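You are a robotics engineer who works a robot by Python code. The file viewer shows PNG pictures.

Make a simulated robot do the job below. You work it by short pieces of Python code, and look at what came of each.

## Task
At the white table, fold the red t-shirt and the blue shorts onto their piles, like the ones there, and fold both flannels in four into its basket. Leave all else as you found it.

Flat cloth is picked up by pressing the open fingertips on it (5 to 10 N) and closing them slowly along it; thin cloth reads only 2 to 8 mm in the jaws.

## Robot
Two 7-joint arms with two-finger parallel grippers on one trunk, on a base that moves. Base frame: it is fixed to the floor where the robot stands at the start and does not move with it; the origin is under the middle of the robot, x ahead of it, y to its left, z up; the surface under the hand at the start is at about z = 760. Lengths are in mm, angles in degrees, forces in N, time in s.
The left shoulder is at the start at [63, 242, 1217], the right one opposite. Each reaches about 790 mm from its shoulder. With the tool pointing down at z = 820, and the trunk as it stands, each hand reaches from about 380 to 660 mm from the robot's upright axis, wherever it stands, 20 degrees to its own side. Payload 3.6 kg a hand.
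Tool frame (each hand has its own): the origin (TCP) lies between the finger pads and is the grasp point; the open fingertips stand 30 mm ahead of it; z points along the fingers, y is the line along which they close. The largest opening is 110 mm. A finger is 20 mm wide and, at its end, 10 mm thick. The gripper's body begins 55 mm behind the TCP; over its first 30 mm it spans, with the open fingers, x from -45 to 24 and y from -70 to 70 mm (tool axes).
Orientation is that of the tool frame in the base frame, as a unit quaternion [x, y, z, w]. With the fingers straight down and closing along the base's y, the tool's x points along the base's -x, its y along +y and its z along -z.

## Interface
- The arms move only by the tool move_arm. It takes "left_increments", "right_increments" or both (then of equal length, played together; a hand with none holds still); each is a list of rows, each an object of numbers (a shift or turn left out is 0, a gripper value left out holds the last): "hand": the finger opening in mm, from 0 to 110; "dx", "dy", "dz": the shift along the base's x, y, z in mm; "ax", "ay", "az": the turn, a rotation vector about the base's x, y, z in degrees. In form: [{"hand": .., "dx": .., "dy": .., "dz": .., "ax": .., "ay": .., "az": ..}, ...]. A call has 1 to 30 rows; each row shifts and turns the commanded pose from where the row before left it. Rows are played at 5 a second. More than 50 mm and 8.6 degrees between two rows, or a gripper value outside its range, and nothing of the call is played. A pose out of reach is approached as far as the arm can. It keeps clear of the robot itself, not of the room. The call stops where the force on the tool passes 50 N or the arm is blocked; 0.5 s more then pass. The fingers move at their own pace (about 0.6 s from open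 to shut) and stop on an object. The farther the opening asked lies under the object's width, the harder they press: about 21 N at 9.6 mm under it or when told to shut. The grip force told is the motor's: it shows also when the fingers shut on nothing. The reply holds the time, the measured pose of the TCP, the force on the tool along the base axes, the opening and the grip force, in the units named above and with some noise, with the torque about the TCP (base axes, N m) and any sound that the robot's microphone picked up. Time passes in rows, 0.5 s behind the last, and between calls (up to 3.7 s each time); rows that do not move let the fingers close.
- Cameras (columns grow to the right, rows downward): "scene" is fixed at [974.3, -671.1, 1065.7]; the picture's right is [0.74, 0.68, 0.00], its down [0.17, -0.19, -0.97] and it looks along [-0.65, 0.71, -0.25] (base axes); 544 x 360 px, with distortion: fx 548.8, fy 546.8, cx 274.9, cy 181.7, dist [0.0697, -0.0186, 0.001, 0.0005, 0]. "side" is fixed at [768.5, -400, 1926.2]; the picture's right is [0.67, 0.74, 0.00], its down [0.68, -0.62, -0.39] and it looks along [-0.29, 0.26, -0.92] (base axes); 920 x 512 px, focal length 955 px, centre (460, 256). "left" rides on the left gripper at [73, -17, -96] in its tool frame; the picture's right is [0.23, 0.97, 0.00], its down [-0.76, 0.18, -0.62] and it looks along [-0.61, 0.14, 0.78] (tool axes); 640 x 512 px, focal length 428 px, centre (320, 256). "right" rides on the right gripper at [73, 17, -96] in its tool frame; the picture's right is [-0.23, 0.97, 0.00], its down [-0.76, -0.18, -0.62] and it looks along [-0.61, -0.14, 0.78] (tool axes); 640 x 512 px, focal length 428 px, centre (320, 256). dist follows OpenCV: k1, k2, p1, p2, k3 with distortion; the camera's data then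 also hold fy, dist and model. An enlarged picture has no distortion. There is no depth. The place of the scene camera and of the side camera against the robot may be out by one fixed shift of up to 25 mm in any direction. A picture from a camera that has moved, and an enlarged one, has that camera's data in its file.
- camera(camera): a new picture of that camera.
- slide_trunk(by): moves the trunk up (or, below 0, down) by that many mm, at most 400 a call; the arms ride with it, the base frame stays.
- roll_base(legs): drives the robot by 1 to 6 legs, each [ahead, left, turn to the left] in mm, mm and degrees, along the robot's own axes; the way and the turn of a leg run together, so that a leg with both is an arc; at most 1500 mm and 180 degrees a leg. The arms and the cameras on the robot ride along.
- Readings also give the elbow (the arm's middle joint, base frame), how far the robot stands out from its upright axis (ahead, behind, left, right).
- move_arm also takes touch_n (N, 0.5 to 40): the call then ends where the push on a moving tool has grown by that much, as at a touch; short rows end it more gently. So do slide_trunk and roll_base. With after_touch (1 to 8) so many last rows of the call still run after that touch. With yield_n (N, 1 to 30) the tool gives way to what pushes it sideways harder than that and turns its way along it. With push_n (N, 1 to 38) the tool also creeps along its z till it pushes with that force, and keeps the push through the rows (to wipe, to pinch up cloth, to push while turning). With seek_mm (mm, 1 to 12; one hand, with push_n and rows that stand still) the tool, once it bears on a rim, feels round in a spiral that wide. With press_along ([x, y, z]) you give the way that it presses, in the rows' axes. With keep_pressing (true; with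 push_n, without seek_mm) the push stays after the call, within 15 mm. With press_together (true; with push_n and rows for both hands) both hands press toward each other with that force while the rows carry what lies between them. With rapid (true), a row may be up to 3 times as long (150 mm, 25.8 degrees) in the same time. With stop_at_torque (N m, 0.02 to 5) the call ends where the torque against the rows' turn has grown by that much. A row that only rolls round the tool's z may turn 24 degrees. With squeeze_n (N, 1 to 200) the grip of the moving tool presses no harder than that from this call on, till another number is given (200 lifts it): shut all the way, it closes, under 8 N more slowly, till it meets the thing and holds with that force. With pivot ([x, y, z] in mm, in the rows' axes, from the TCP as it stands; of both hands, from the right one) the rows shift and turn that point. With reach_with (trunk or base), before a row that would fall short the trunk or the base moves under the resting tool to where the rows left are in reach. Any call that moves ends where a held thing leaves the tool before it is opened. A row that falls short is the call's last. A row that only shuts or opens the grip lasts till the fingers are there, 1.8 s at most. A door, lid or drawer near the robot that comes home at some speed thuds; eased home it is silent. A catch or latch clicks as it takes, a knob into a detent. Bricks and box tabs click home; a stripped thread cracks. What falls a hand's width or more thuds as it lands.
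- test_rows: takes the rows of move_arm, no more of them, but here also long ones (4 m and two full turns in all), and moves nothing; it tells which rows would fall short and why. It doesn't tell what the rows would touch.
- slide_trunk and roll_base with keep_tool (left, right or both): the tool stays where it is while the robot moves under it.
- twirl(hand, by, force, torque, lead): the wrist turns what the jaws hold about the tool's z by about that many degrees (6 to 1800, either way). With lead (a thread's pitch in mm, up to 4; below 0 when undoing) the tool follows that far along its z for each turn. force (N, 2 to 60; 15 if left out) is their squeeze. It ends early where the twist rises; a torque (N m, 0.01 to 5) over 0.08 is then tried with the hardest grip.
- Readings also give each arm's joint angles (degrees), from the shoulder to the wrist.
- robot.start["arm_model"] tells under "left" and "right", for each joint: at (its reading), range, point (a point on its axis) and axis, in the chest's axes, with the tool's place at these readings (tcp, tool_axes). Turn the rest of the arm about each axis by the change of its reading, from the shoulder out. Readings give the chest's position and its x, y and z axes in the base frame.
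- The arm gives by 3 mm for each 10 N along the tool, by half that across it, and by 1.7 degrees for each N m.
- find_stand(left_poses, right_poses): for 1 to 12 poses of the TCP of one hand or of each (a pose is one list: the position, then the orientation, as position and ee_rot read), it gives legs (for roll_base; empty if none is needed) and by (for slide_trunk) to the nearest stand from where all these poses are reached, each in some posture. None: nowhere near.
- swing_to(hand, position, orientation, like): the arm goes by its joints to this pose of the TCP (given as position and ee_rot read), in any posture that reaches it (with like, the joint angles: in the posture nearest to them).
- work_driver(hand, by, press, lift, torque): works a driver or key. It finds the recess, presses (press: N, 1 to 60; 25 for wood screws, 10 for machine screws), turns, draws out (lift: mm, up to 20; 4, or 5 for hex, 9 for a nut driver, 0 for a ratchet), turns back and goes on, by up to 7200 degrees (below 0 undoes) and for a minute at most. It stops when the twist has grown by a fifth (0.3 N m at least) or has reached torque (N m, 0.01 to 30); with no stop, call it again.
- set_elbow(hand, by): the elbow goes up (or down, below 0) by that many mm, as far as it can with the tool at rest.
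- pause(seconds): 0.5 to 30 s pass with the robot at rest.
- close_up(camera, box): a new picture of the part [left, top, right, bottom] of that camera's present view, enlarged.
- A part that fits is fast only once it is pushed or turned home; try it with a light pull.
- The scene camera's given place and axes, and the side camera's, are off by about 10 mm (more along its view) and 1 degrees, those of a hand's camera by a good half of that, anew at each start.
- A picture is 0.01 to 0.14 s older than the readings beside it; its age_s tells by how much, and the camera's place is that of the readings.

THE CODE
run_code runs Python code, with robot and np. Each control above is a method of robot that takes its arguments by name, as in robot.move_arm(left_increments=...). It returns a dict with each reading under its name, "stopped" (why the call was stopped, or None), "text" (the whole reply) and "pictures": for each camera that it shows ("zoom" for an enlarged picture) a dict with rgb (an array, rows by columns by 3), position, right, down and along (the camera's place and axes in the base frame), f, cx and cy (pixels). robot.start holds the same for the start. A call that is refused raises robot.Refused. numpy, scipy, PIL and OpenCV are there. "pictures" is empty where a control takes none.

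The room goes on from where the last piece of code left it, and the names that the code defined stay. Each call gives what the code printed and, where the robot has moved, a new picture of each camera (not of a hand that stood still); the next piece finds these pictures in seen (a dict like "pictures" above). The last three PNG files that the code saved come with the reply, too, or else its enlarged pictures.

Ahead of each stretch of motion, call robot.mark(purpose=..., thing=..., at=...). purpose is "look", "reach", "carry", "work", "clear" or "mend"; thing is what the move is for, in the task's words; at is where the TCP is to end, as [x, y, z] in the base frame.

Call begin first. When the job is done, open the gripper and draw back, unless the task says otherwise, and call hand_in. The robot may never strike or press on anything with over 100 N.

Request:
begin()

```text
The code runs in /workdir/runs/start0.
clock: 0.0
left_position: [348.1, -15.8, 1003.0]
left_ee_rot: [-0.001, 1.0, 0.003, -0.003]
left_force: [0.0, 0.0, 0.0]
left_torque: [0.0, 0.0, 0.0]
left_grip_width: 110.0
left_finger_force: 0.0
left_joint angles: [88.8, 10.7, -87.0, 111.6, 122.3, -116.2, 139.3]
left_elbow: [372.1, 271.0, 1174.9]
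right_position: [366.7, -389.7, 939.9]
right_ee_rot: [-0.002, 1.0, 0.002, -0.004]
right_force: [0.0, 0.0, 0.0]
right_torque: [0.0, 0.0, 0.0]
right_grip_width: 110.0
right_finger_force: 0.0
right_joint angles: [13.7, 47.3, 2.1, 120.2, 161.1, 163.9, 128.9]
right_elbow: [117.1, -472.0, 1010.9]
trunk travel left (down, up): [-333.0, 430.0]
robot x, y, heading: [-0.2, 0.3, -0.1]
stands out: [440.0, 270.0, 330.0, 550.0]
chest position: [43.5, -0.2, 1219.7]
chest axes: [[0.9928, 0.0, -0.12], [0.0, 1.0, 0.0002], [0.12, -0.0002, 0.9928]]
at 0 s; pictures: scene, right, left, side
```

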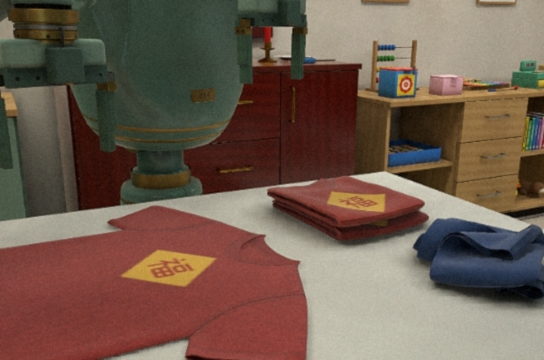

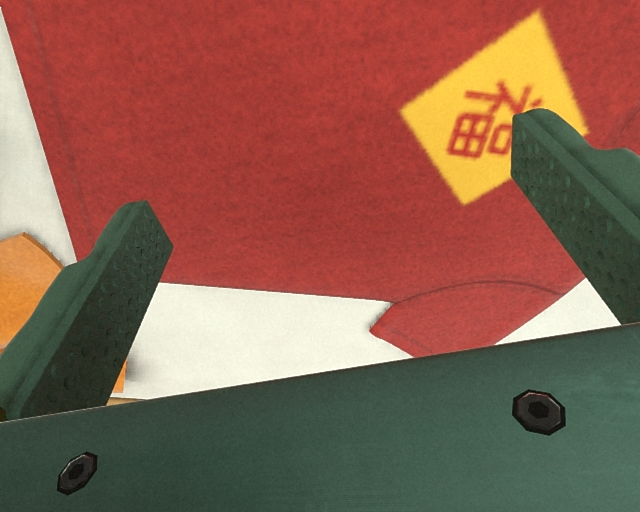

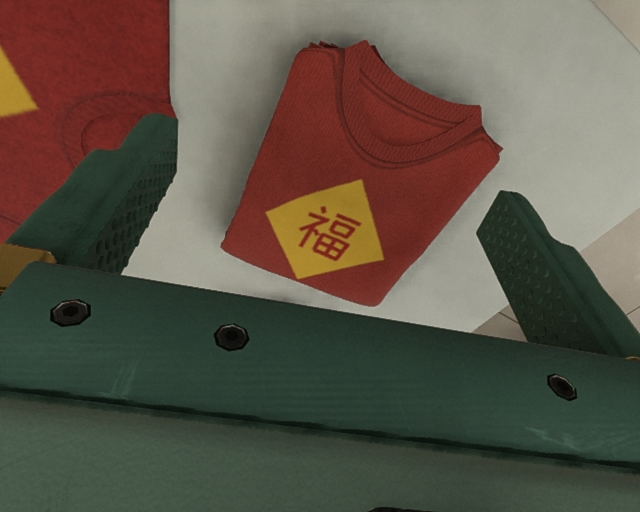

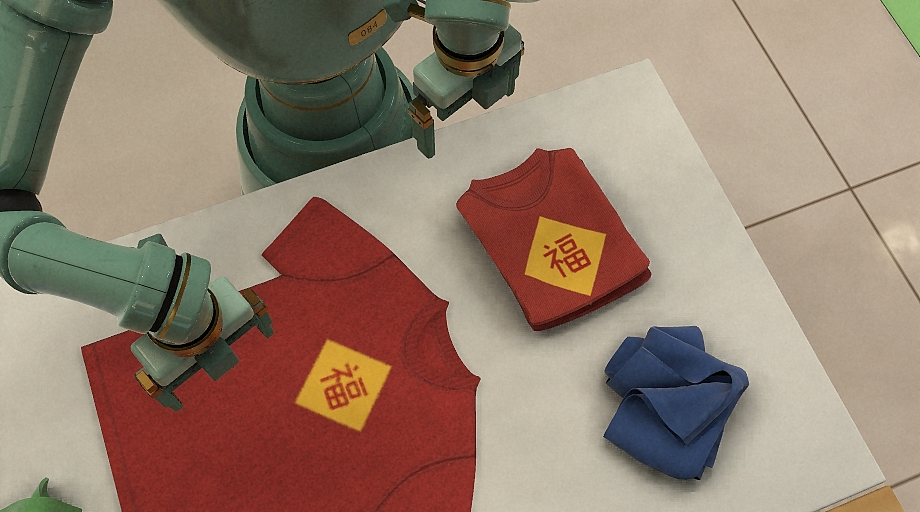

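```python
import json
s=robot.start
for k,v in s.items():
    if k not in ('pictures',):
        print(k, v)
for k,p in s['pictures'].items():
    print(k,{a:b for a,b in p.items() if a!='rgb'}, p['rgb'].shape)
print([m for m in dir(robot) if not m.startswith('_')])
```

```text
stopped None
text clock: 0.0
left_position: [348.1, -15.8, 1003.0]
left_ee_rot: [-0.001, 1.0, 0.003, -0.003]
left_force: [0.0, 0.0, 0.0]
left_torque: [0.0, 0.0, 0.0]
left_grip_width: 110.0
left_finger_force: 0.0
left_joint angles: [88.8, 10.7, -87.0, 111.6, 122.3, -116.2, 139.3]
left_elbow: [372.1, 271.0, 1174.9]
right_position: [366.7, -389.7, 939.9]
right_ee_rot: [-0.002, 1.0, 0.002, -0.004]
right_force: [0.0, 0.0, 0.0]
right_torque: [0.0, 0.0, 0.0]
right_grip_width: 110.0
right_finger_force: 0.0
right_joint angles: [13.7, 47.3, 2.1, 120.2, 161.1, 163.9, 128.9]
right_elbow: [117.1, -472.0, 1010.9]
trunk travel left (down, up): [-333.0, 430.0]
robot x, y, heading: [-0.2, 0.3, -0.1]
stands out: [440.0, 270.0, 330.0, 550.0]
chest position: [43.5, -0.2, 1219.7]
chest axes: [[0.9928, 0.0, -0.12], [0.0, 1.0, 0.0002], [0.12, -0.0002, 0.9928]]
clock 0.0
left_position [348.1, -15.8, 1003.0]
left_ee_rot [-0.001, 1.0, 0.003, -0.003]
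left_force [0.0, 0.0, 0.0]
left_torque [0.0, 0.0, 0.0]
left_grip_width 110.0
left_finger_force 0.0
left_joint angles [88.8, 10.7, -87.0, 111.6, 122.3, -116.2, 139.3]
left_elbow [372.1, 271.0, 1174.9]
right_position [366.7, -389.7, 939.9]
right_ee_rot [-0.002, 1.0, 0.002, -0.004]
right_force [0.0, 0.0, 0.0]
right_torque [0.0, 0.0, 0.0]
right_grip_width 110.0
right_finger_force 0.0
right_joint angles [13.7, 47.3, 2.1, 120.2, 161.1, 163.9, 128.9]
right_elbow [117.1, -472.0, 1010.9]
trunk travel left (down, up) [-333.0, 430.0]
robot x, y, heading [-0.2, 0.3, -0.1]
stands out [440.0, 270.0, 330.0, 550.0]
chest position [43.5, -0.2, 1219.7]
chest axes [[0.9928, 0.0, -0.12], [0.0, 1.0, 0.0002], [0.12, -0.0002, 0.9928]]
arm_model {'left': {'at': [88.84, 10.68, -87.0, 111.55, 122.33, -116.18, 139.29], 'range': [[-66.0, 170.0], [-23.0, 147.0], [-147.0, 147.0], [2.0, 144.0], [-164.0, 164.0], [-164.0, 164.0], [-172.0, 172.0]], 'point': [[19.4, 173.9, 0.2], [19.4, 241.9, 0.2], [111.4, 259.3, -1.7], [331.4, 271.1, -4.5], [342.7, 175.2, 0.3], [305.9, -16.8, 10.6], [312.2, -16.5, -44.0]], 'axis': [[0.0, -1.0, 0.0002], [0.0198, 0.0002, 0.9998], [-0.9825, -0.1852, 0.0195], [-0.0101, -0.0516, -0.9986], [0.188, 0.9808, -0.0526], [-0.6199, 0.6522, 0.4363], [-0.115, -0.0069, 0.9933]], 'slides': [False, False, False, False, False, False, False], 'tcp': [327.7, -15.5, -178.1], 'tool_axes': [[-0.9934, -0.0012, -0.115], [-0.002, 1.0, 0.0067], [0.115, 0.0069, -0.9933]]}, 'right': {'at': [13.68, 47.26, 2.14, 120.19, 161.12, 163.87, 128.94], 'range': [[-66.0, 170.0], [-23.0, 147.0], [-147.0, 147.0], [2.0, 144.0], [-164.0, 164.0], [-164.0, 164.0], [-172.0, 172.0]], 'point': [[19.4, -173.5, 0.2], [19.4, -241.5, 0.3], [34.5, -310.2, -61.5], [97.7, -471.4, -197.8], [185.3, -458.3, -159.0], [332.7, -390.2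, -49.5], [338.8, -390.0, -104.1]], 'axis': [[0.0, -1.0, 0.0002], [-0.9715, 0.0, -0.2369], [0.1608, -0.7345, -0.6592], [-0.2101, -0.6781, 0.7043], [0.7527, 0.3475, 0.5591], [0.7234, 0.548, -0.42], [0.112, 0.0033, -0.9937]], 'slides': [False, False, False, False, False, False, False], 'tcp': [354.0, -389.6, -238.3], 'tool_axes': [[-0.9937, -0.0031, -0.112], [-0.0034, 1.0, 0.003], [0.112, 0.0033, -0.9937]]}}
scene {'position': array([ 974.3, -671.1, 1065.7]), 'right': array([0.736, 0.677, 0.   ]), 'down': array([ 0.1722, -0.1872, -0.9671]), 'along': array([-0.6547,  0.7118, -0.2543]), 'f': 548.8, 'cx': 274.9, 'cy': 181.7, 'fy': 546.8, 'dist': array([ 0.0697, -0.0186,  0.001 ,  0.0005,  0.    ]), 'model': 'radial', 'age_s': 0.04} (360, 544, 3)
right {'position': array([ 295.1, -373.7, 1035.6]), 'right': array([2.245e-01, 9.744e-01, 5.000e-04]), 'down': array([ 0.768 , -0.1772,  0.6155]), 'along': array([ 0.5998, -0.1377, -0.7882]), 'f': 427.6, 'cx': 320.0, 'cy': 256.0, 'age_s': 0.028} (512, 640, 3)
left {'position': array([ 276.8,  -33.6, 1099.1]), 'right': array([-0.228 ,  0.9737,  0.0075]), 'down': array([0.7655, 0.1744, 0.6193]), 'along': array([ 0.6017,  0.147 , -0.7851]), 'f': 427.6, 'cx': 320.0, 'cy': 256.0, 'age_s': 0.039} (512, 640, 3)
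side {'position': array([ 768.5, -400. , 1926.2]), 'right': array([0.6697, 0.7426, 0.    ]), 'down': array([ 0.6834, -0.6163, -0.3914]), 'along': array([-0.2907,  0.2621, -0.9202]), 'f': 955.4, 'cx': 460.0, 'cy': 256.0, 'age_s': 0.041} (512, 920, 3)
['Refused', 'start']
at 0 s; pictures: none, as the robot has not moved
```

```python
import cv2
from PIL import Image
from scipy.spatial.transform import Rotation as R
def ray(p,u,v):
    x=(u-p['cx'])/p['f']; y=(v-p['cy'])/p.get('fy',p['f'])
    if 'dist' in p and p['dist'] is not None:
        K=np.array([[p['f'],0,p['cx']],[0,p.get('fy',p['f']),p['cy']],[0,0,1.]])
        xy=cv2.undistortPoints(np.array([[[u,v]]],float),K,np.array(p['dist']))[0,0]; x,y=xy
    return np.array(p['along'])+x*np.array(p['right'])+y*np.array(p['down'])
def px2w(p,u,v,z=760):
    d=ray(p,u,v); o=np.array(p['position'],float)
    return o+d*(z-o[2])/d[2]
def w2px(p,P):
    P=np.asarray(P,float)-np.array(p['position'])
    X=P@np.array(p['right']);Y=P@np.array(p['down']);Z=P@np.array(p['along'])
    Zs=np.where(Z>1,Z,np.nan)
    x=X/Zs;y=Y/Zs
    if 'dist' in p and p['dist'] is not None:
        k1,k2,p1,p2,k3=p['dist']; r2=x*x+y*y
        g=1+k1*r2+k2*r2**2+k3*r2**3
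        x,y=x*g+2*p1*x*y+p2*(r2+2*x*x), y*g+p1*(r2+2*y*y)+2*p2*x*y
        x=np.where(r2<1.0,x,np.nan)
    return np.stack([p['cx']+p['f']*x,p['cy']+p.get('fy',p['f'])*y],-1)
def ortho(p,xr=(150,1000),yr=(-900,500),z=760,s=1.0,grid=100):
    # picture: up = +x, left = +y
    xs=np.arange(xr[1],xr[0],-1/s); ys=np.arange(yr[1],yr[0],-1/s)
    Y,X=np.meshgrid(ys,xs)
    uv=w2px(p,np.stack([X,Y,np.full_like(X,z)],-1)); uv=np.nan_to_num(uv,nan=-10)
    im=cv2.remap(np.ascontiguousarray(p['rgb']),uv[...,0].astype(np.float32),uv[...,1].astype(np.float32),cv2.INTER_CUBIC)
    if grid: drawgrid(im,xr,yr,s,grid)
    return im
def drawgrid(im,xr,yr,s,grid):
    ov=im.copy()
    for x in range(int(np.ceil(xr[0]/grid))*grid,int(xr[1])+1,grid):
        r=int(round((xr[1]-x)*s)); cv2.line(ov,(0,r),(im.shape[1],r),(0,255,255),1)
    for y in range(int(np.ceil(yr[0]/grid))*grid,int(yr[1])+1,grid):
        c=int(round((yr[1]-y)*s)); cv2.line(ov,(c,0),(c,im.shape[0]),(0,255,255),1)
    im[:]=(0.65*im+0.35*ov).astype(np.uint8)
    for x in range(int(np.ceil(xr[0]/grid))*grid,int(xr[1])+1,grid):
        r=int(round((xr[1]-x)*s)); cv2.putText(im,str(x),(2,r-2),0,0.4,(0,255,255),1)
    for y in range(int(np.ceil(yr[0]/grid))*grid,int(yr[1])+1,grid):
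        c=int(round((yr[1]-y)*s)); cv2.putText(im,str(y),(c+2,12),0,0.4,(0,255,255),1)
def save(im,name): Image.fromarray(im).save(name)
P0=robot.start['pictures']
save(ortho(P0['side']),'o_side.png')
save(ortho(P0['scene']),'o_scene.png')
a=ortho(P0['right']); b=ortho(P0['left'])
save(np.maximum(a,b) if False else np.where((np.arange(a.shape[1])<650)[None,:,None],b,a),'o_hands.png')
```

```text
at 0 s; pictures: o_side.png, o_scene.png, o_hands.png
```

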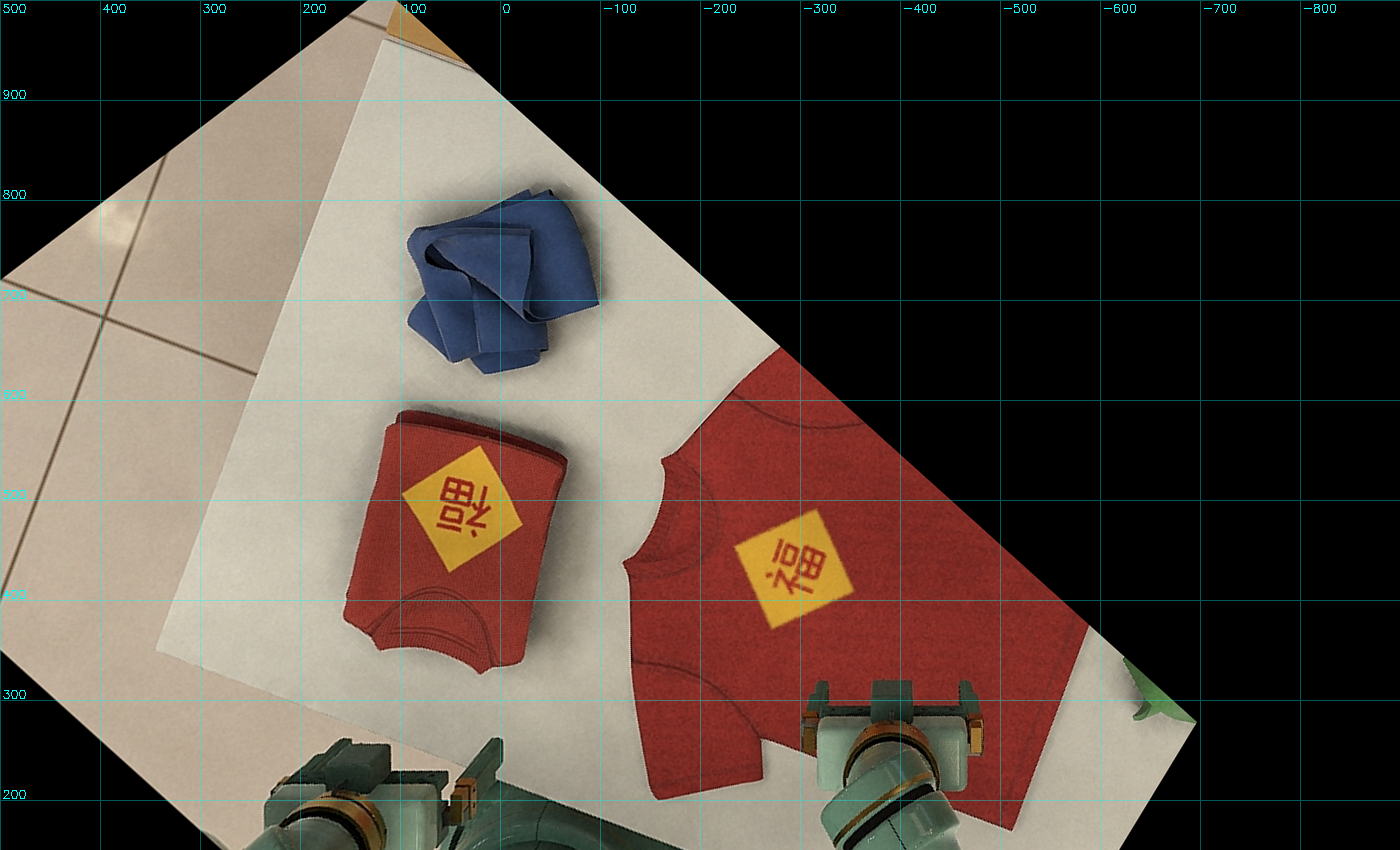

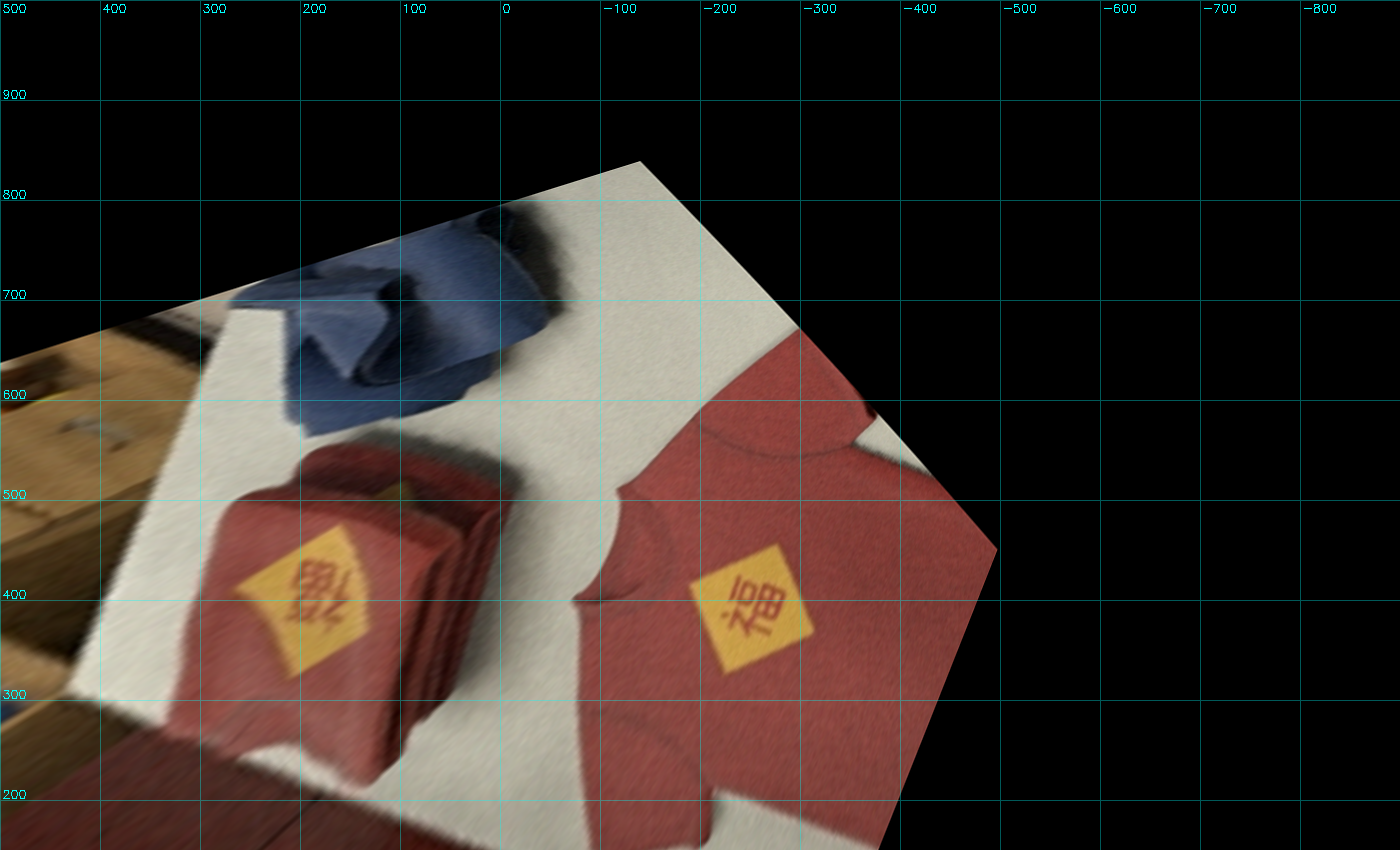

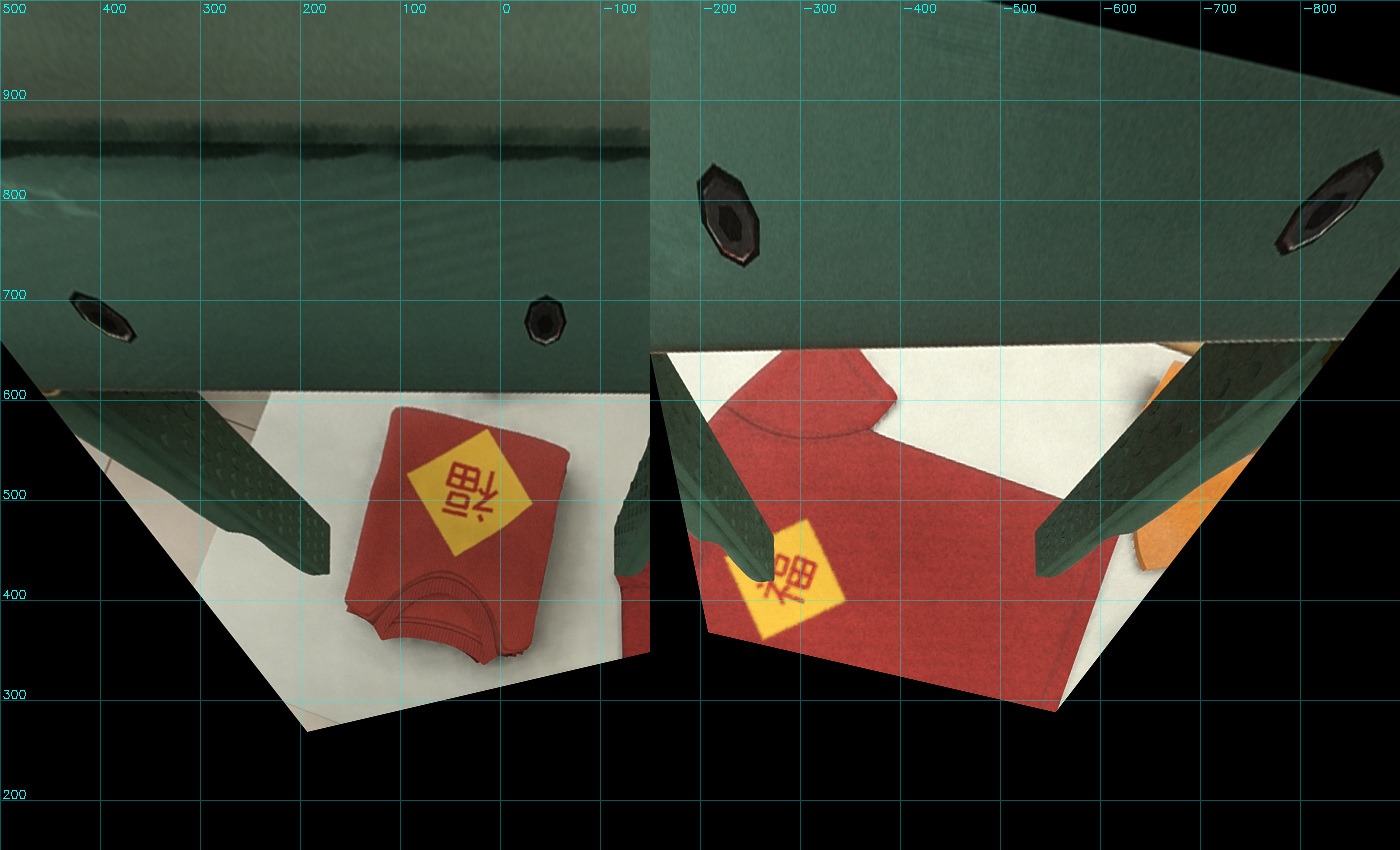

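```python
r=robot.close_up(camera='scene',box=[255,160,440,260]); Z1=r['pictures']['zoom']; save(Z1['rgb'],'z1.png')
r=robot.close_up(camera='side',box=[440,130,680,350]); Z2=r['pictures']['zoom']; save(Z2['rgb'],'z2.png')
r=robot.close_up(camera='side',box=[580,310,780,495]); Z3=r['pictures']['zoom']; save(Z3['rgb'],'z3.png')
print(Z1['rgb'].shape,Z2['rgb'].shape, r['text'])
```

```text
(358, 544, 3) (512, 920, 3) 2.77 times; it has an f, cx and cy of its own
at 0 s; pictures: z1.png, z2.png, z3.png
```

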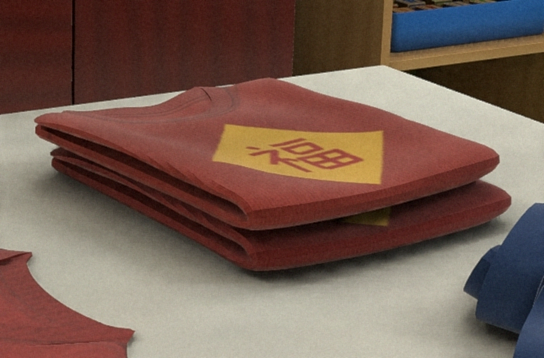

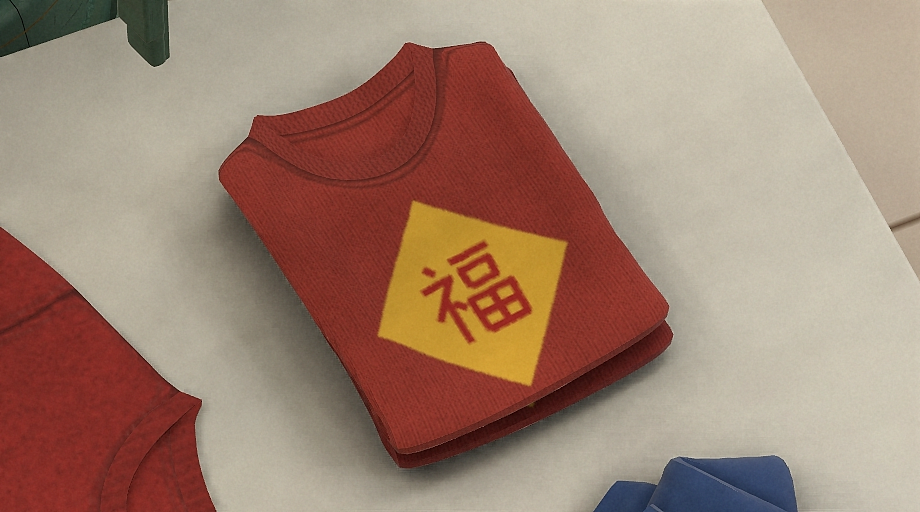

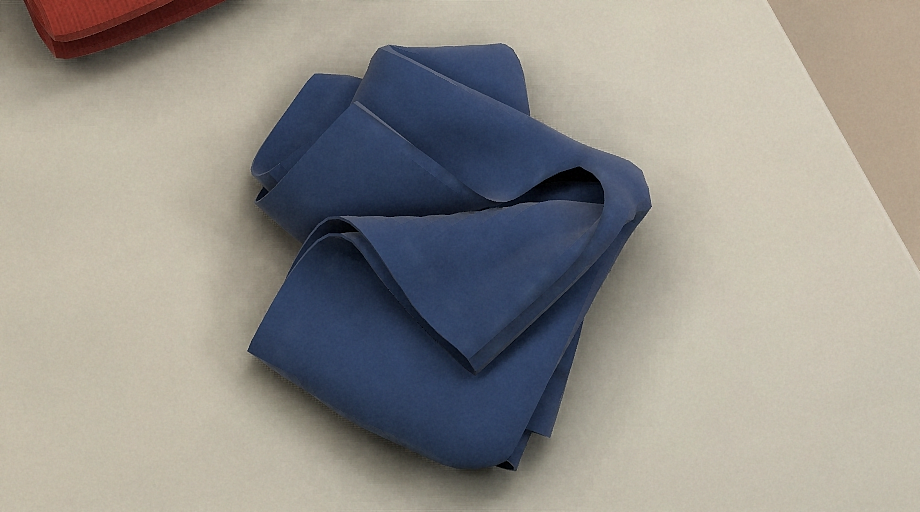

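```python
ST={'r':robot.start}
def upd(r):
    if 'left_position' in r: ST['r']=r
    return r
def pose(h):
    r=ST['r']; return np.array(r[h+'_position'],float), R.from_quat(r[h+'_ee_rot'])
DOWN=R.from_quat([0,1,0,0])
def ori(yaw=0,pitch=0,roll=0):
    # yaw about z; pitch>0 tips the fingers forward (along the yawed x); roll>0 tips them to the yawed left
    return R.from_euler('z',yaw,degrees=True)*R.from_euler('y',-pitch,degrees=True)*R.from_euler('x',roll,degrees=True)*DOWN
def rows_from(p0,q0,pts):
    rows=[]
    for p,q,hd in pts:
        d=np.array(p)-p0; a=(q*q0.inv()).as_rotvec(degrees=True)
        row=dict(dx=float(d[0]),dy=float(d[1]),dz=float(d[2]),ax=float(a[0]),ay=float(a[1]),az=float(a[2]))
        if hd is not None: row['hand']=float(hd)
        rows.append(row); p0=np.array(p,float); q0=q
    return rows
def lin(p0,q0,p1,q1,n,hd=None):
    rv=(q1*q0.inv()).as_rotvec()
    return [(p0+(np.array(p1)-p0)*(i/n),R.from_rotvec(rv*i/n)*q0,hd) for i in range(1,n+1)]
def nsteps(p0,q0,p1,q1,st=45,an=8):
    return max(1,int(np.ceil(np.linalg.norm(np.array(p1)-p0)/st)),int(np.ceil(np.degrees((q1*q0.inv()).magnitude())/an)))
p0,q0=pose('right'); p1=np.array([300,-560,1200.]); q1=ori(-80,15)
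rows=rows_from(p0,q0,lin(p0,q0,p1,q1,nsteps(p0,q0,p1,q1)))
print(robot.test_rows(right_increments=rows)['text'])
S=P0['side']
for uv in [(650,59),(115,238),(885,483),(81,347),(447,300),(480,378)]: print(uv,px2w(S,*uv))
```

```text
right hand would fall short: row 1, 2, 3, 4, 5, 6, 7, 8, 9, 10, 11 (row 1: joint 5, 6 at its end (1 is at the shoulder); short by 7.0 mm and 2.0 degrees; another posture of the arm reaches the last pose; with reach_with the robot looks for a place from which the rows are in reach)
(650, 59) [353.9280571 345.7883423 760.       ]
(115, 238) [  71.7029393  -392.90377056  760.        ]
(885, 483) [963.69196416 113.35956712 760.        ]
(81, 347) [ 170.13569661 -511.06257502  760.        ]
(447, 300) [ 434.95846636 -122.05313672  760.        ]
(480, 378) [ 540.81602507 -160.85701494  760.        ]
at 0 s; pictures: scene, side
```

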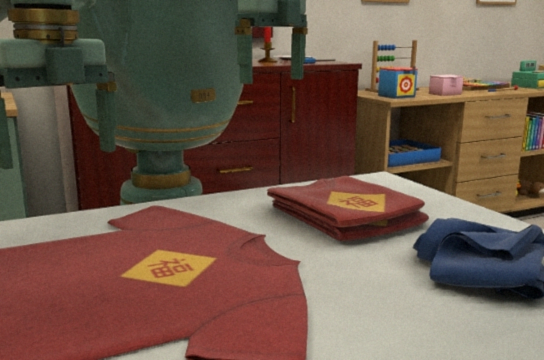

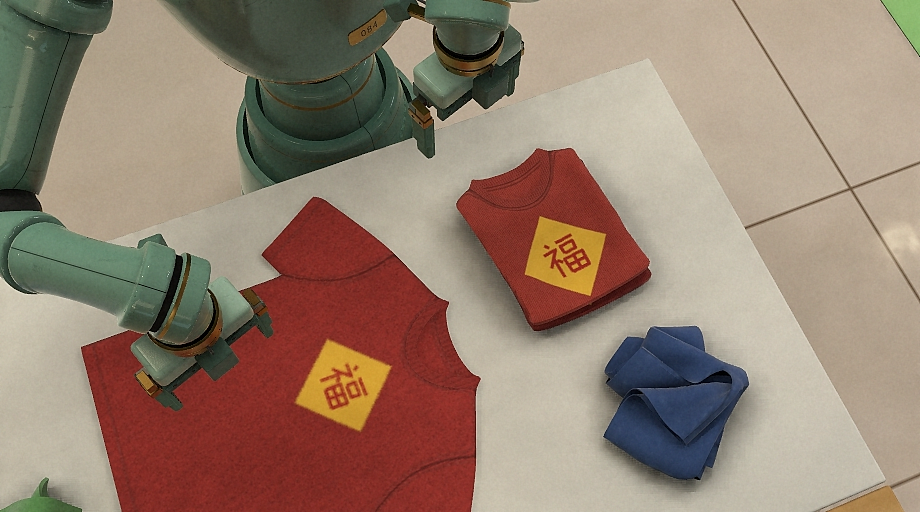

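```python
AM=robot.start['arm_model']
def rotm(ax,th):
    K=np.array([[0,-ax[2],ax[1]],[ax[2],0,-ax[0]],[-ax[1],ax[0],0]])
    return np.eye(3)+np.sin(th)*K+(1-np.cos(th))*K@K
ARM={h:dict(at=np.array(AM[h]['at']),pt=np.array(AM[h]['point']),ax=np.array([np.array(a)/np.linalg.norm(a) for a in AM[h]['axis']]),rg=np.array(AM[h]['range']),tcp=np.array(AM[h]['tcp']),T=R.from_matrix(np.array(AM[h]['tool_axes']).T).as_matrix()) for h in ('left','right')}
def fk(h,q,jac=False):
    A=ARM[h]; Rm=np.eye(3); t=np.zeros(3); pts=[];axs=[]
    for i in range(7):
        pts.append(Rm@A['pt'][i]+t); axs.append(Rm@A['ax'][i])
        Ri=rotm(A['ax'][i],np.radians(q[i]-A['at'][i])); ti=A['pt'][i]-Ri@A['pt'][i]
        t=Rm@ti+t; Rm=Rm@Ri
    p=Rm@A['tcp']+t; T=Rm@A['T']; pts=np.array(pts); axs=np.array(axs)
    if jac:
        J=np.vstack([np.cross(axs,p-pts).T,axs.T]); return p,T,pts,J
    return p,T,pts
def chest(r=None):
    r=r or ST['r']; return np.array(r['chest position']),R.from_matrix(np.array(r['chest axes']).T).as_matrix()
def ik(h,p,Q,q0,ch=None,it=80,marg=0):
    c,C=ch or chest(); pl=C.T@(np.array(p)-c); Tl=C.T@Q.as_matrix()
    q=np.array(q0,float); rg=ARM[h]['rg']; lo=rg[:,0]+marg; hi=rg[:,1]-marg
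    q=np.clip(q,lo,hi)
    for k in range(it):
        pp,T,pts,J=fk(h,q,True)
        e=np.r_[pl-pp,300*R.from_matrix(Tl@T.T).as_rotvec()]
        if np.linalg.norm(e)<0.3: break
        J=J.copy(); J[3:]*=300
        free=np.ones(7,bool)
        for _ in range(3):
            Jf=J*free; dq=np.degrees(Jf.T@np.linalg.solve(Jf@Jf.T+100*np.eye(6),e))
            bad=((q<=lo+1e-6)&(dq<0))|((q>=hi-1e-6)&(dq>0))
            if not bad.any(): break
            free&=~bad
        m=np.abs(dq).max()
        if m>15: dq*=15/m
        q=np.clip(q+dq,lo,hi)
    return q,np.linalg.norm(e),pts@C.T+c
def ik_all(h,p,Q,n=40,ch=None,marg=0):
    rg=ARM[h]['rg']; out=[]; rs=np.random.RandomState(0)
    for k in range(n):
        q,e,pts=ik(h,p,Q,rg[:,0]+rs.rand(7)*(rg[:,1]-rg[:,0]),ch,marg=marg)
        if e<1: out.append((q,pts))
    return out
np.set_printoptions(precision=1,suppress=True,linewidth=170)
for h in ('left','right'):
    p,q=pose(h); print(h)
    for qq,pts in sorted(ik_all(h,p,q,40),key=lambda a:(np.sign(a[0][5]),a[0][2])): print(qq,pts[3])
```

```text
left
[  90.3   10.8  -88.5  111.4  121.9 -113.6  138. ] [ 372.8  271.4 1182.8]
[  71.7    7.4  -71.2  111.4  131.  -147.5  156. ] [ 350.1  254.8 1093.2]
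[  69.4    6.6  -69.   111.4  134.2 -153.7  160.2] [ 345.4  250.5 1082.5]
[ 144.4  -14.4 -137.8  111.4  -45.5   38.5 -117.9] [ 279.5  145.3 1422.4]
[ 109.2    8.3 -106.1  111.4 -108.1   86.4 -104.9] [ 370.1  259.2 1276.7]
[  97.9   10.5  -95.6  111.4 -122.5  102.4 -110.9] [ 374.9  269.9 1220.5]
[  90.    10.7  -88.1  111.4 -133.4  114.2 -117.2] [ 372.6  271.2 1181. ]
[  82.7   10.1  -81.3  111.4 -145.   125.9 -125. ] [ 366.6  267.9 1145.3]
[  75.6    8.6  -74.8  111.4 -158.8  138.9 -135.5] [ 357.1  260.6 1111.5]
[  74.8    8.4  -74.   111.4 -160.7  140.6 -137. ] [ 355.7  259.4 1107.5]
right
[ 56.4  80.8 -63.3 120.1 108.4 -98.1  68.3] [ 128.6 -545.6 1178.6]
[  48.3   80.   -54.3  120.1  108.6 -100.3   69. ] [ 126.7 -544.9 1170.8]
[  44.4   79.5  -49.9  120.1  108.7 -101.5   69.3] [ 125.7 -544.4 1166.5]
[  20.9   70.8  -20.2  120.1  110.8 -116.8   73.9] [ 116.6 -533.  1115.2]
[  15.8   63.6  -10.6  120.1  113.3 -128.5   78. ] [ 113.5 -518.7 1080. ]
[-34.  147.  -10.2 120.1 130.2 -23.8  29.5] [ 253.7 -416.3 1394.6]
[-34.  146.9 -10.2 120.1 130.2 -23.8  29.5] [ 253.7 -416.3 1394.6]
[-38.2 110.2  18.6 120.1 108.3 -69.1  60. ] [ 164.8 -531.3 1280.3]
[-49.6 103.5  34.5 120.1 107.8 -78.9  62.9] [ 150.3 -541.3 1246.6]
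[  49.7  -22.8   55.9  120.1   19.2 -164.    -1. ] [ 276.5 -142.9 1010.8]
[  49.7  -22.8   55.9  120.1   19.2 -164.    -1. ] [ 276.5 -142.9 1010.8]
[  49.7  -22.8   55.9  120.1   19.2 -164.    -1. ] [ 276.6 -142.9 1010.9]
[  49.9  -22.9   56.1  120.1   18.3 -163.2   -1.9] [ 277.  -142.4 1011.6]
[ 131.5   -3.1  147.   120.1 -100.   -34.9  -77.9] [ 333.6 -240.5 1375.2]
[ 131.5   -3.1  147.   120.1 -100.   -34.9  -77.9] [ 333.6 -240.5 1375.1]
[ 127.7   77.3 -142.3  120.1 -118.    80.3 -162.4] [ 148.5 -542.2 1241.9]
[ 108.2   80.6 -119.9  120.1 -122.9   86.9 -165.5] [ 140.2 -545.4 1218.3]
[  55.3   80.7  -62.1  120.1 -131.7   98.4 -171.7] [ 128.5 -545.5 1177.6]
[  53.4   80.6  -60.   120.1 -132.1   98.9 -172. ] [ 128.  -545.4 1175.8]
[  53.1   80.6  -59.7  120.1 -132.2   98.9 -172. ] [ 127.9 -545.4 1175.6]
[  18.1   67.6  -15.4  120.1 -152.2  121.9  171.7] [ 114.9 -527.2 1099.4]
[ -33.9  146.7  -10.1  120.1  -62.4   24.1 -162.2] [ 253.1 -417.3 1394.2]
[ 13.7  47.8   1.7 120.1 164.  161.3 131.7] [ 116.4 -473.5 1013.7]
[ 49.7 -22.8  55.9 120.1  50.6 164.   30.4] [ 276.6 -143.  1010.8]
[ 49.7 -22.8  55.9 120.1  50.6 164.   30.4] [ 276.6 -142.9 1010.9]
[ 50.  -23.   56.3 120.1  51.7 162.5  31.5] [ 277.5 -142.  1012.3]
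[112.7 -22.3 124.9 120.1  71.6  68.4  67.9] [ 353.6 -145.  1282.9]
[114.7 -21.  127.1 120.1  71.4  65.4  68.8] [ 353.3 -151.4 1292.6]
[131.3  -3.4 146.7 120.1  62.4  35.4  83.8] [ 334.1 -238.9 1374.2]
[131.5  -3.2 146.9 120.1  62.2  35.1  84.1] [ 333.7 -240.1 1374.9]
at 0 s; pictures: none, as the robot has not moved
```

```python
def show(h,p,Q,n=60,marg=5):
    sols=ik_all(h,p,Q,n,marg=marg)
    sg=1 if h=='left' else -1
    sols=[s for s in sols if s[1][3][1]*sg>200 and s[1][3][2]<1330]
    last=None
    for qq,pts in sorted(sols,key=lambda a:(np.sign(a[0][5]),a[1][3][2])):
        if last is not None and np.abs(qq-last).max()<20: continue
        last=qq; print('  ',qq,pts[3])
for h,sg in (('left',1),('right',-1)):
    for yaw in (0,-90*sg):
        for p in ([450,230*sg,790],[450,230*sg,1150]):
            print(h,yaw,p); show(h,p,ori(yaw))
print('look'); show('right',[330,-560,1200],ori(-70,15))
```

```text
left 0 [450, 230, 790]
   [  20.9   -4.8    2.8   93.3   45.9 -136.6   48.3] [166.5 217.  922.9]
   [  34.3   31.9  -42.6   93.4   79.3 -114.9   75.4] [208.6 389.9 983.1]
   [ 48.   40.1 -64.9  93.3  84.5 -99.5  77.9] [ 240.5  422.4 1033.3]
   [  98.8   29.4 -141.9   93.4  100.4  -45.4   75.6] [ 344.1  379.3 1204.2]
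   [ 25.1  18.8 -22.7  93.3 158.1 129.  156.8] [181.8 331.7 942. ]
   [  46.1   39.3  -61.9   93.3 -159.   101.5 -165.3] [ 236.3  419.5 1026.6]
   [  73.7   42.3 -102.    93.3 -131.9   75.9 -143.7] [ 290.2  430.7 1113.8]
   [  95.    33.  -135.    93.3 -109.2   51.6 -130.3] [ 334.8  394.5 1188.2]
left 0 [450, 230, 1150]
   [ 103.4   47.9  -75.7  106.5  151.3 -136.4  111.9] [ 290.4  454.5 1251. ]
   [ -52.4  132.4   72.9  106.5  146.6 -109.8   91.3] [ 265.9  453.1 1328.3]
   [ 108.7   48.6  -82.5  106.5 -124.5  129.7 -167. ] [ 285.2  456.7 1267.9]
left -90 [450, 230, 790]
   [  21.4    6.2   -8.5   93.4   59.5 -136.   -29.8] [168.8 271.1 924.2]
   [  47.3   39.8  -63.8   93.4   84.3 -100.3  -12.2] [ 238.8  421.5 1030.8]
   [ 70.7  42.7 -97.7  93.4  90.1 -78.7 -11.1] [ 284.4  432.2 1104.4]
   [  94.8   33.3 -134.5   93.4   97.8  -52.   -13. ] [ 334.1  395.7 1187.1]
   [ 21.4   5.5  -7.8  93.3 136.4 136.2  47.2] [168.6 267.9 923.8]
   [ 25.3  19.2 -23.2  93.3 158.8 128.7  67.5] [182.3 333.7 942.9]
   [  47.3   39.8  -63.7   93.3 -157.6  100.3  106. ] [ 238.8  421.4 1030.6]
   [  82.2   40.2 -114.4   93.3 -124.    67.5  131.7] [ 306.7  423.  1141.2]
   [  97.    31.3 -138.6   93.3 -106.2   48.4  141. ] [ 339.6  387.1 1196.5]
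left -90 [450, 230, 1150]
   [  94.2   45.6  -63.5  106.5  158.6 -151.5   34.7] [ 300.   446.5 1219.7]
   [ -56.   131.8   77.6  106.5  146.6 -113.4    4.1] [ 269.7  455.3 1316.5]
   [  94.6   45.7  -63.9  106.5 -146.8  150.8   89.1] [ 299.7  446.8 1221. ]
   [ -61.   131.3   84.   106.5 -113.   118.5  107.9] [ 274.8  457.  1300.7]
right 0 [450, -230, 790]
   [  20.9   -5.1    3.1   93.4   45.5 -136.6   47.9] [ 166.4 -215.3  923. ]
   [  34.5   32.1  -43.    93.5   79.4 -114.7   75.5] [ 209.  -390.7  983.9]
   [ 48.   40.1 -64.8  93.4  84.5 -99.6  77.9] [ 240.3 -422.5 1033.2]
   [  98.9   29.4 -142.    93.4  100.4  -45.3   75.6] [ 344.1 -379.2 1204.4]
   [ 25.1  18.8 -22.7  93.4 158.1 129.  156.8] [ 181.6 -331.7  941.9]
   [  46.1   39.4  -61.9   93.4 -159.   101.5 -165.2] [ 236.2 -419.6 1026.6]
   [  67.7   43.   -93.3   93.4 -137.3   81.5 -147.7] [ 278.6 -433.  1095. ]
   [  95.    33.1 -135.    93.4 -109.3   51.6 -130.2] [ 334.7 -394.7 1188.3]
right 0 [450, -230, 1150]
   [ 103.4   48.   -75.7  106.5  151.3 -136.4  111.9] [ 290.4 -454.5 1250.9]
   [ -52.5  132.4   72.9  106.5  146.6 -109.9   91.4] [ 266.  -453.3 1328. ]
   [ 108.6   48.6  -82.5  106.5 -124.5  129.8 -167. ] [ 285.1 -456.7 1267.8]
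right 90 [450, -230, 790]
   [  21.3    5.6   -7.8   93.4   58.9 -136.2  -30.3] [ 168.5 -268.2  923.8]
   [  47.3   39.8  -63.7   93.4   84.3 -100.3  -12.2] [ 238.7 -421.5 1030.7]
   [ 71.2  42.7 -98.4  93.4  90.2 -78.3 -11.1] [ 285.2 -432.1 1106. ]
   [  95.3   33.  -135.4   93.4   98.   -51.2  -13.2] [ 335.1 -394.1 1189.3]
   [ 21.4   5.6  -7.8  93.4 136.4 136.2  47.2] [ 168.5 -267.9  923.8]
   [ 25.2  19.3 -23.2  93.4 158.8 128.7  67.5] [ 182.3 -333.7  942.9]
   [  47.2   39.8  -63.7   93.4 -157.6  100.3  106. ] [ 238.7 -421.4 1030.6]
   [  82.2   40.3 -114.5   93.4 -123.9   67.4  131.7] [ 306.8 -423.  1141.5]
   [  97.    31.3 -138.6   93.4 -106.3   48.4  141. ] [ 339.5 -387.2 1196.6]
right 90 [450, -230, 1150]
   [  94.2   45.6  -63.5  106.5  158.6 -151.5   34.7] [ 300.  -446.5 1219.7]
   [ 121.5   48.5  -99.2  106.5  146.8 -115.9    6. ] [ 272.1 -456.4 1308.6]
   [ -55.7  131.9   77.2  106.5  146.7 -113.2    3.9] [ 269.4 -455.3 1317.4]
   [  94.6   45.7  -63.9  106.5 -146.8  150.8   89.1] [ 299.6 -446.9 1220.9]
   [ 108.5   48.7  -82.3  106.5 -124.7  129.9  102.9] [ 285.2 -456.8 1267.3]
   [ -61.   131.3   84.1  106.5 -113.   118.5  107.9] [ 274.8 -457.1 1300.5]
look
   [  90.8    5.6   52.3  106.8  -14.9 -158.8   33.2] [ 371.2 -295.  1202.5]
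   [  97.5    1.    58.7  106.7  -38.  -138.    15.9] [ 374.1 -271.9 1236.4]
   [  79.9   94.3  -42.4  106.8  154.  -159.   147.6] [  65.3 -554.4 1239.3]
   [  98.3    0.5   59.4  106.7  -39.9 -136.2   14.6] [ 374.  -269.6 1240.3]
   [  45.2  104.6  -17.2  106.8  141.  -132.2  126.7] [  41.2 -545.9 1289.8]
   [ 111.9   -5.6   72.2  106.7  -65.6 -111.     1.2] [ 363.  -238.9 1307.2]
   [ 90.7   5.7  52.3 106.7  26.  159.   74.2] [ 371.1 -295.4 1202.4]
   [  67.3   95.8  -31.3  106.7 -159.   153.4 -166.5] [  61.  -553.7 1247.2]
   [109.1  -4.6  69.6 106.7  42.1 115.5 106.2] [ 366.7 -243.8 1293.7]
   [  39.1  110.7  -16.7  106.8 -124.3  120.9 -143.7] [  31.7 -536.6 1319.2]
at 0 s; pictures: none, as the robot has not moved
```

```python
p1=[340,-540,1180]; q1=ori(-82,12)
q,e,pts=ik('right',p1,q1,[45,104,-17,107,141,-132,127],marg=6); print(q,e,pts[3])
robot.mark(purpose='look',thing='right part of the white table',at=p1)
r=upd(robot.swing_to(hand='right',position=p1,orientation=list(map(float,q1.as_quat())),like=list(map(float,q))))
print(r['text'])
```

```text
[  32.8  104.    -8.9  107.2  142.8 -130.6  141.5] 0.03615129210167618 [  57.6 -545.6 1294.2]
clock: 6.0
left_position: [348.2, -15.5, 1003.3]
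left_ee_rot: [-0.001, 1.0, 0.003, -0.003]
left_force: [-0.1, -0.1, 0.0]
left_torque: [0.01, -0.02, 0.0]
left_grip_width: 110.0
left_finger_force: 0.1
left_joint angles: [89.0, 10.7, -87.0, 111.6, 122.5, -116.2, 139.3]
left_elbow: [372.1, 271.0, 1174.9]
right_position: [340.4, -540.5, 1179.7]
right_ee_rot: [0.653, 0.751, -0.067, 0.078]
right_force: [-0.4, 0.4, 0.0]
right_torque: [-0.06, -0.07, 0.0]
right_grip_width: 110.0
right_finger_force: 0.1
right_joint angles: [30.3, 108.7, -10.2, 106.9, 141.3, -122.6, 135.6]
right_elbow: [51.9, -539.2, 1315.0]
trunk travel left (down, up): [-333.0, 430.0]
robot x, y, heading: [-0.2, 0.3, -0.1]
stands out: [440.0, 270.0, 330.0, 610.0]
chest position: [43.7, -0.2, 1218.9]
chest axes: [[0.9927, 0.0, -0.1203], [0.0, 1.0, 0.0002], [0.1203, -0.0002, 0.9927]]
at 6 s; pictures: scene, right, side
```

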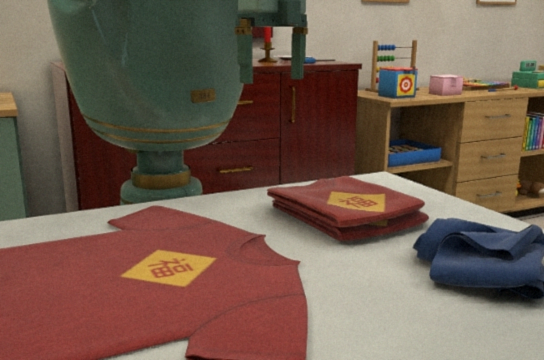

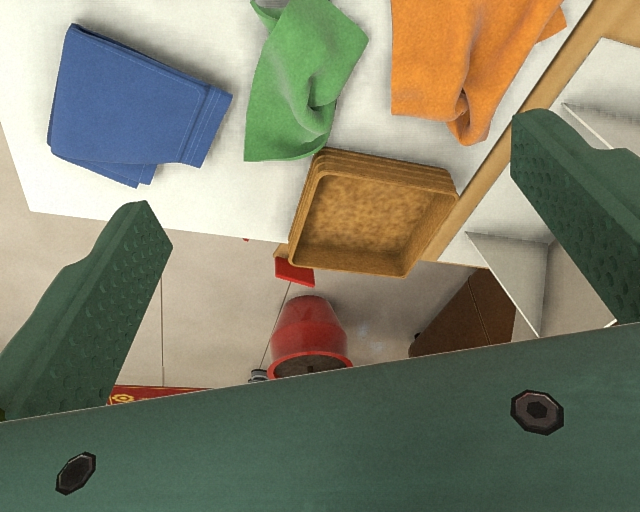

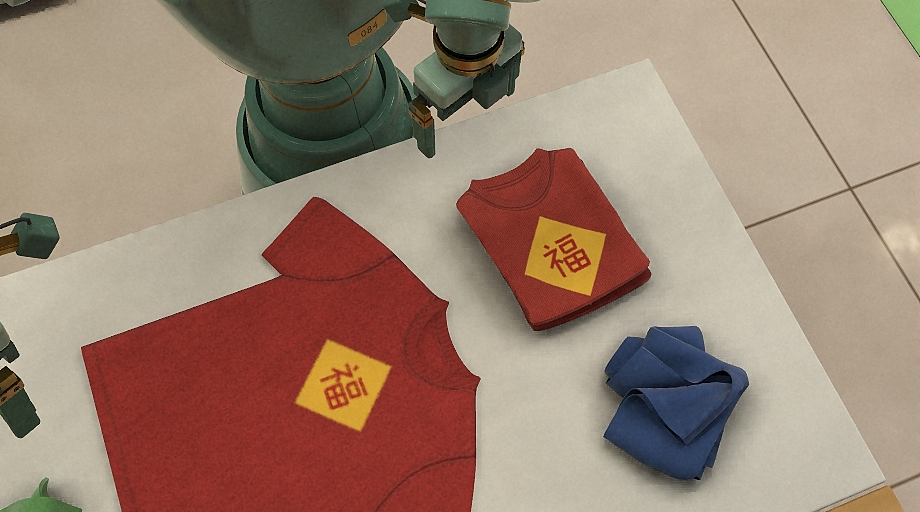

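```python
TH=np.radians(-20.9); NV=np.array([np.cos(TH),np.sin(TH),0]); LV=np.array([-np.sin(TH),np.cos(TH),0]); A0=207.
def T2W(a,b,z=760): return NV*(a+A0)+LV*b+np.array([0,0,z])
def W2T(P): P=np.asarray(P,float); return np.array([P@NV-A0,P@LV,P[2]])
def px2t(p,u,v,z=760): return W2T(px2w(p,u,v,z))
def orthoT(p,ar=(-50,750),br=(-1300,500),z=760,s=0.8,grid=100):
    As=np.arange(ar[1],ar[0],-1/s); Bs=np.arange(br[1],br[0],-1/s)
    B,A=np.meshgrid(Bs,As)
    P=(A+A0)[...,None]*NV+B[...,None]*LV+np.array([0,0,z])
    uv=np.nan_to_num(w2px(p,P),nan=-10)
    im=cv2.remap(np.ascontiguousarray(p['rgb']),uv[...,0].astype(np.float32),uv[...,1].astype(np.float32),cv2.INTER_CUBIC)
    if grid: drawgrid(im,ar,br,s,grid)
    return im
L1=dict(seen)
a=orthoT(L1['side']); b=orthoT(L1['right'])
m=(np.arange(a.shape[1])/0.8>500+480)[None,:,None]
save(np.where(m,b,a),'map.png')
r=robot.close_up(camera='right',box=[30,0,260,200]); ZS=r['pictures']['zoom']; save(ZS['rgb'][::-1,::-1].copy(),'z1.png')
r=robot.close_up(camera='right',box=[220,0,600,300]); ZF=r['pictures']['zoom']; save(ZF['rgb'][::-1,::-1].copy(),'z2.png')
```

```text
at 6 s; pictures: map.png, z1.png, z2.png
```

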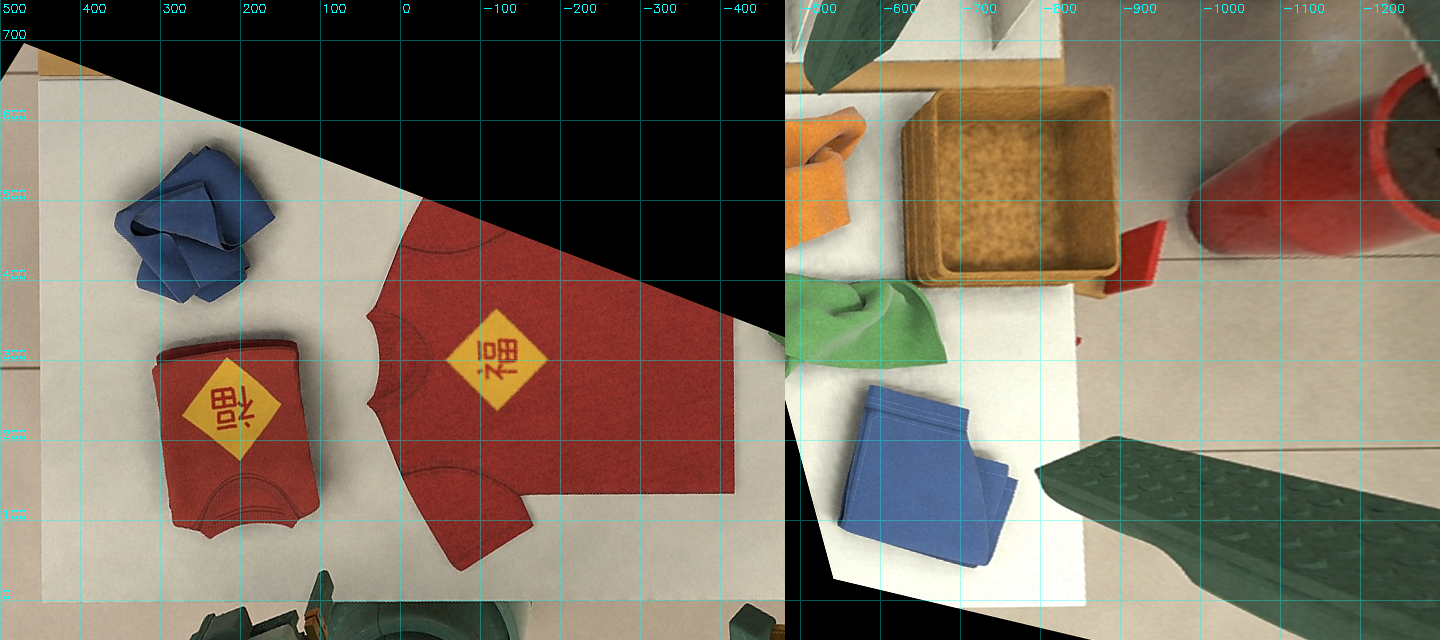

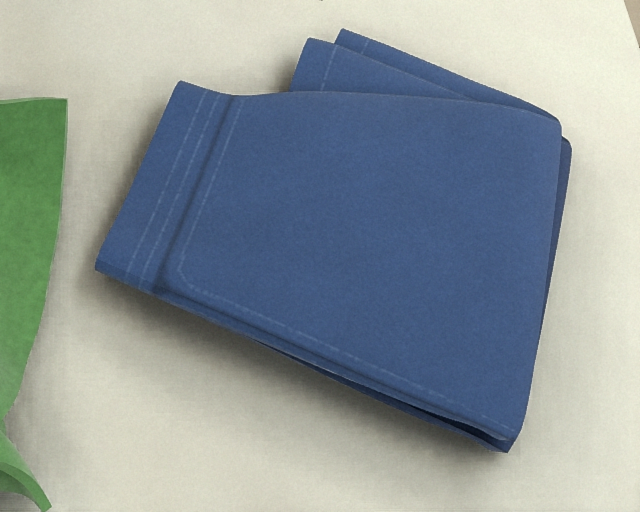

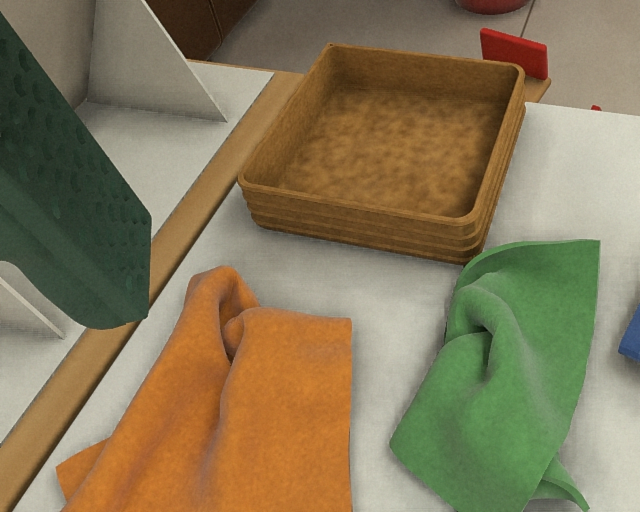

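```python
r=robot.close_up(camera='scene',box=[150,270,286,360]); save(cv2.resize(r['pictures']['zoom']['rgb'],None,fx=2,fy=2,interpolation=cv2.INTER_CUBIC),'z1.png')
r=robot.close_up(camera='scene',box=[404,210,544,303]); save(cv2.resize(r['pictures']['zoom']['rgb'],None,fx=2,fy=2,interpolation=cv2.INTER_CUBIC),'z2.png')
r=robot.close_up(camera='side',box=[240,190,500,400]); save(r['pictures']['zoom']['rgb'],'z3.png')
```

```text
at 6 s; pictures: z1.png, z2.png, z3.png
```

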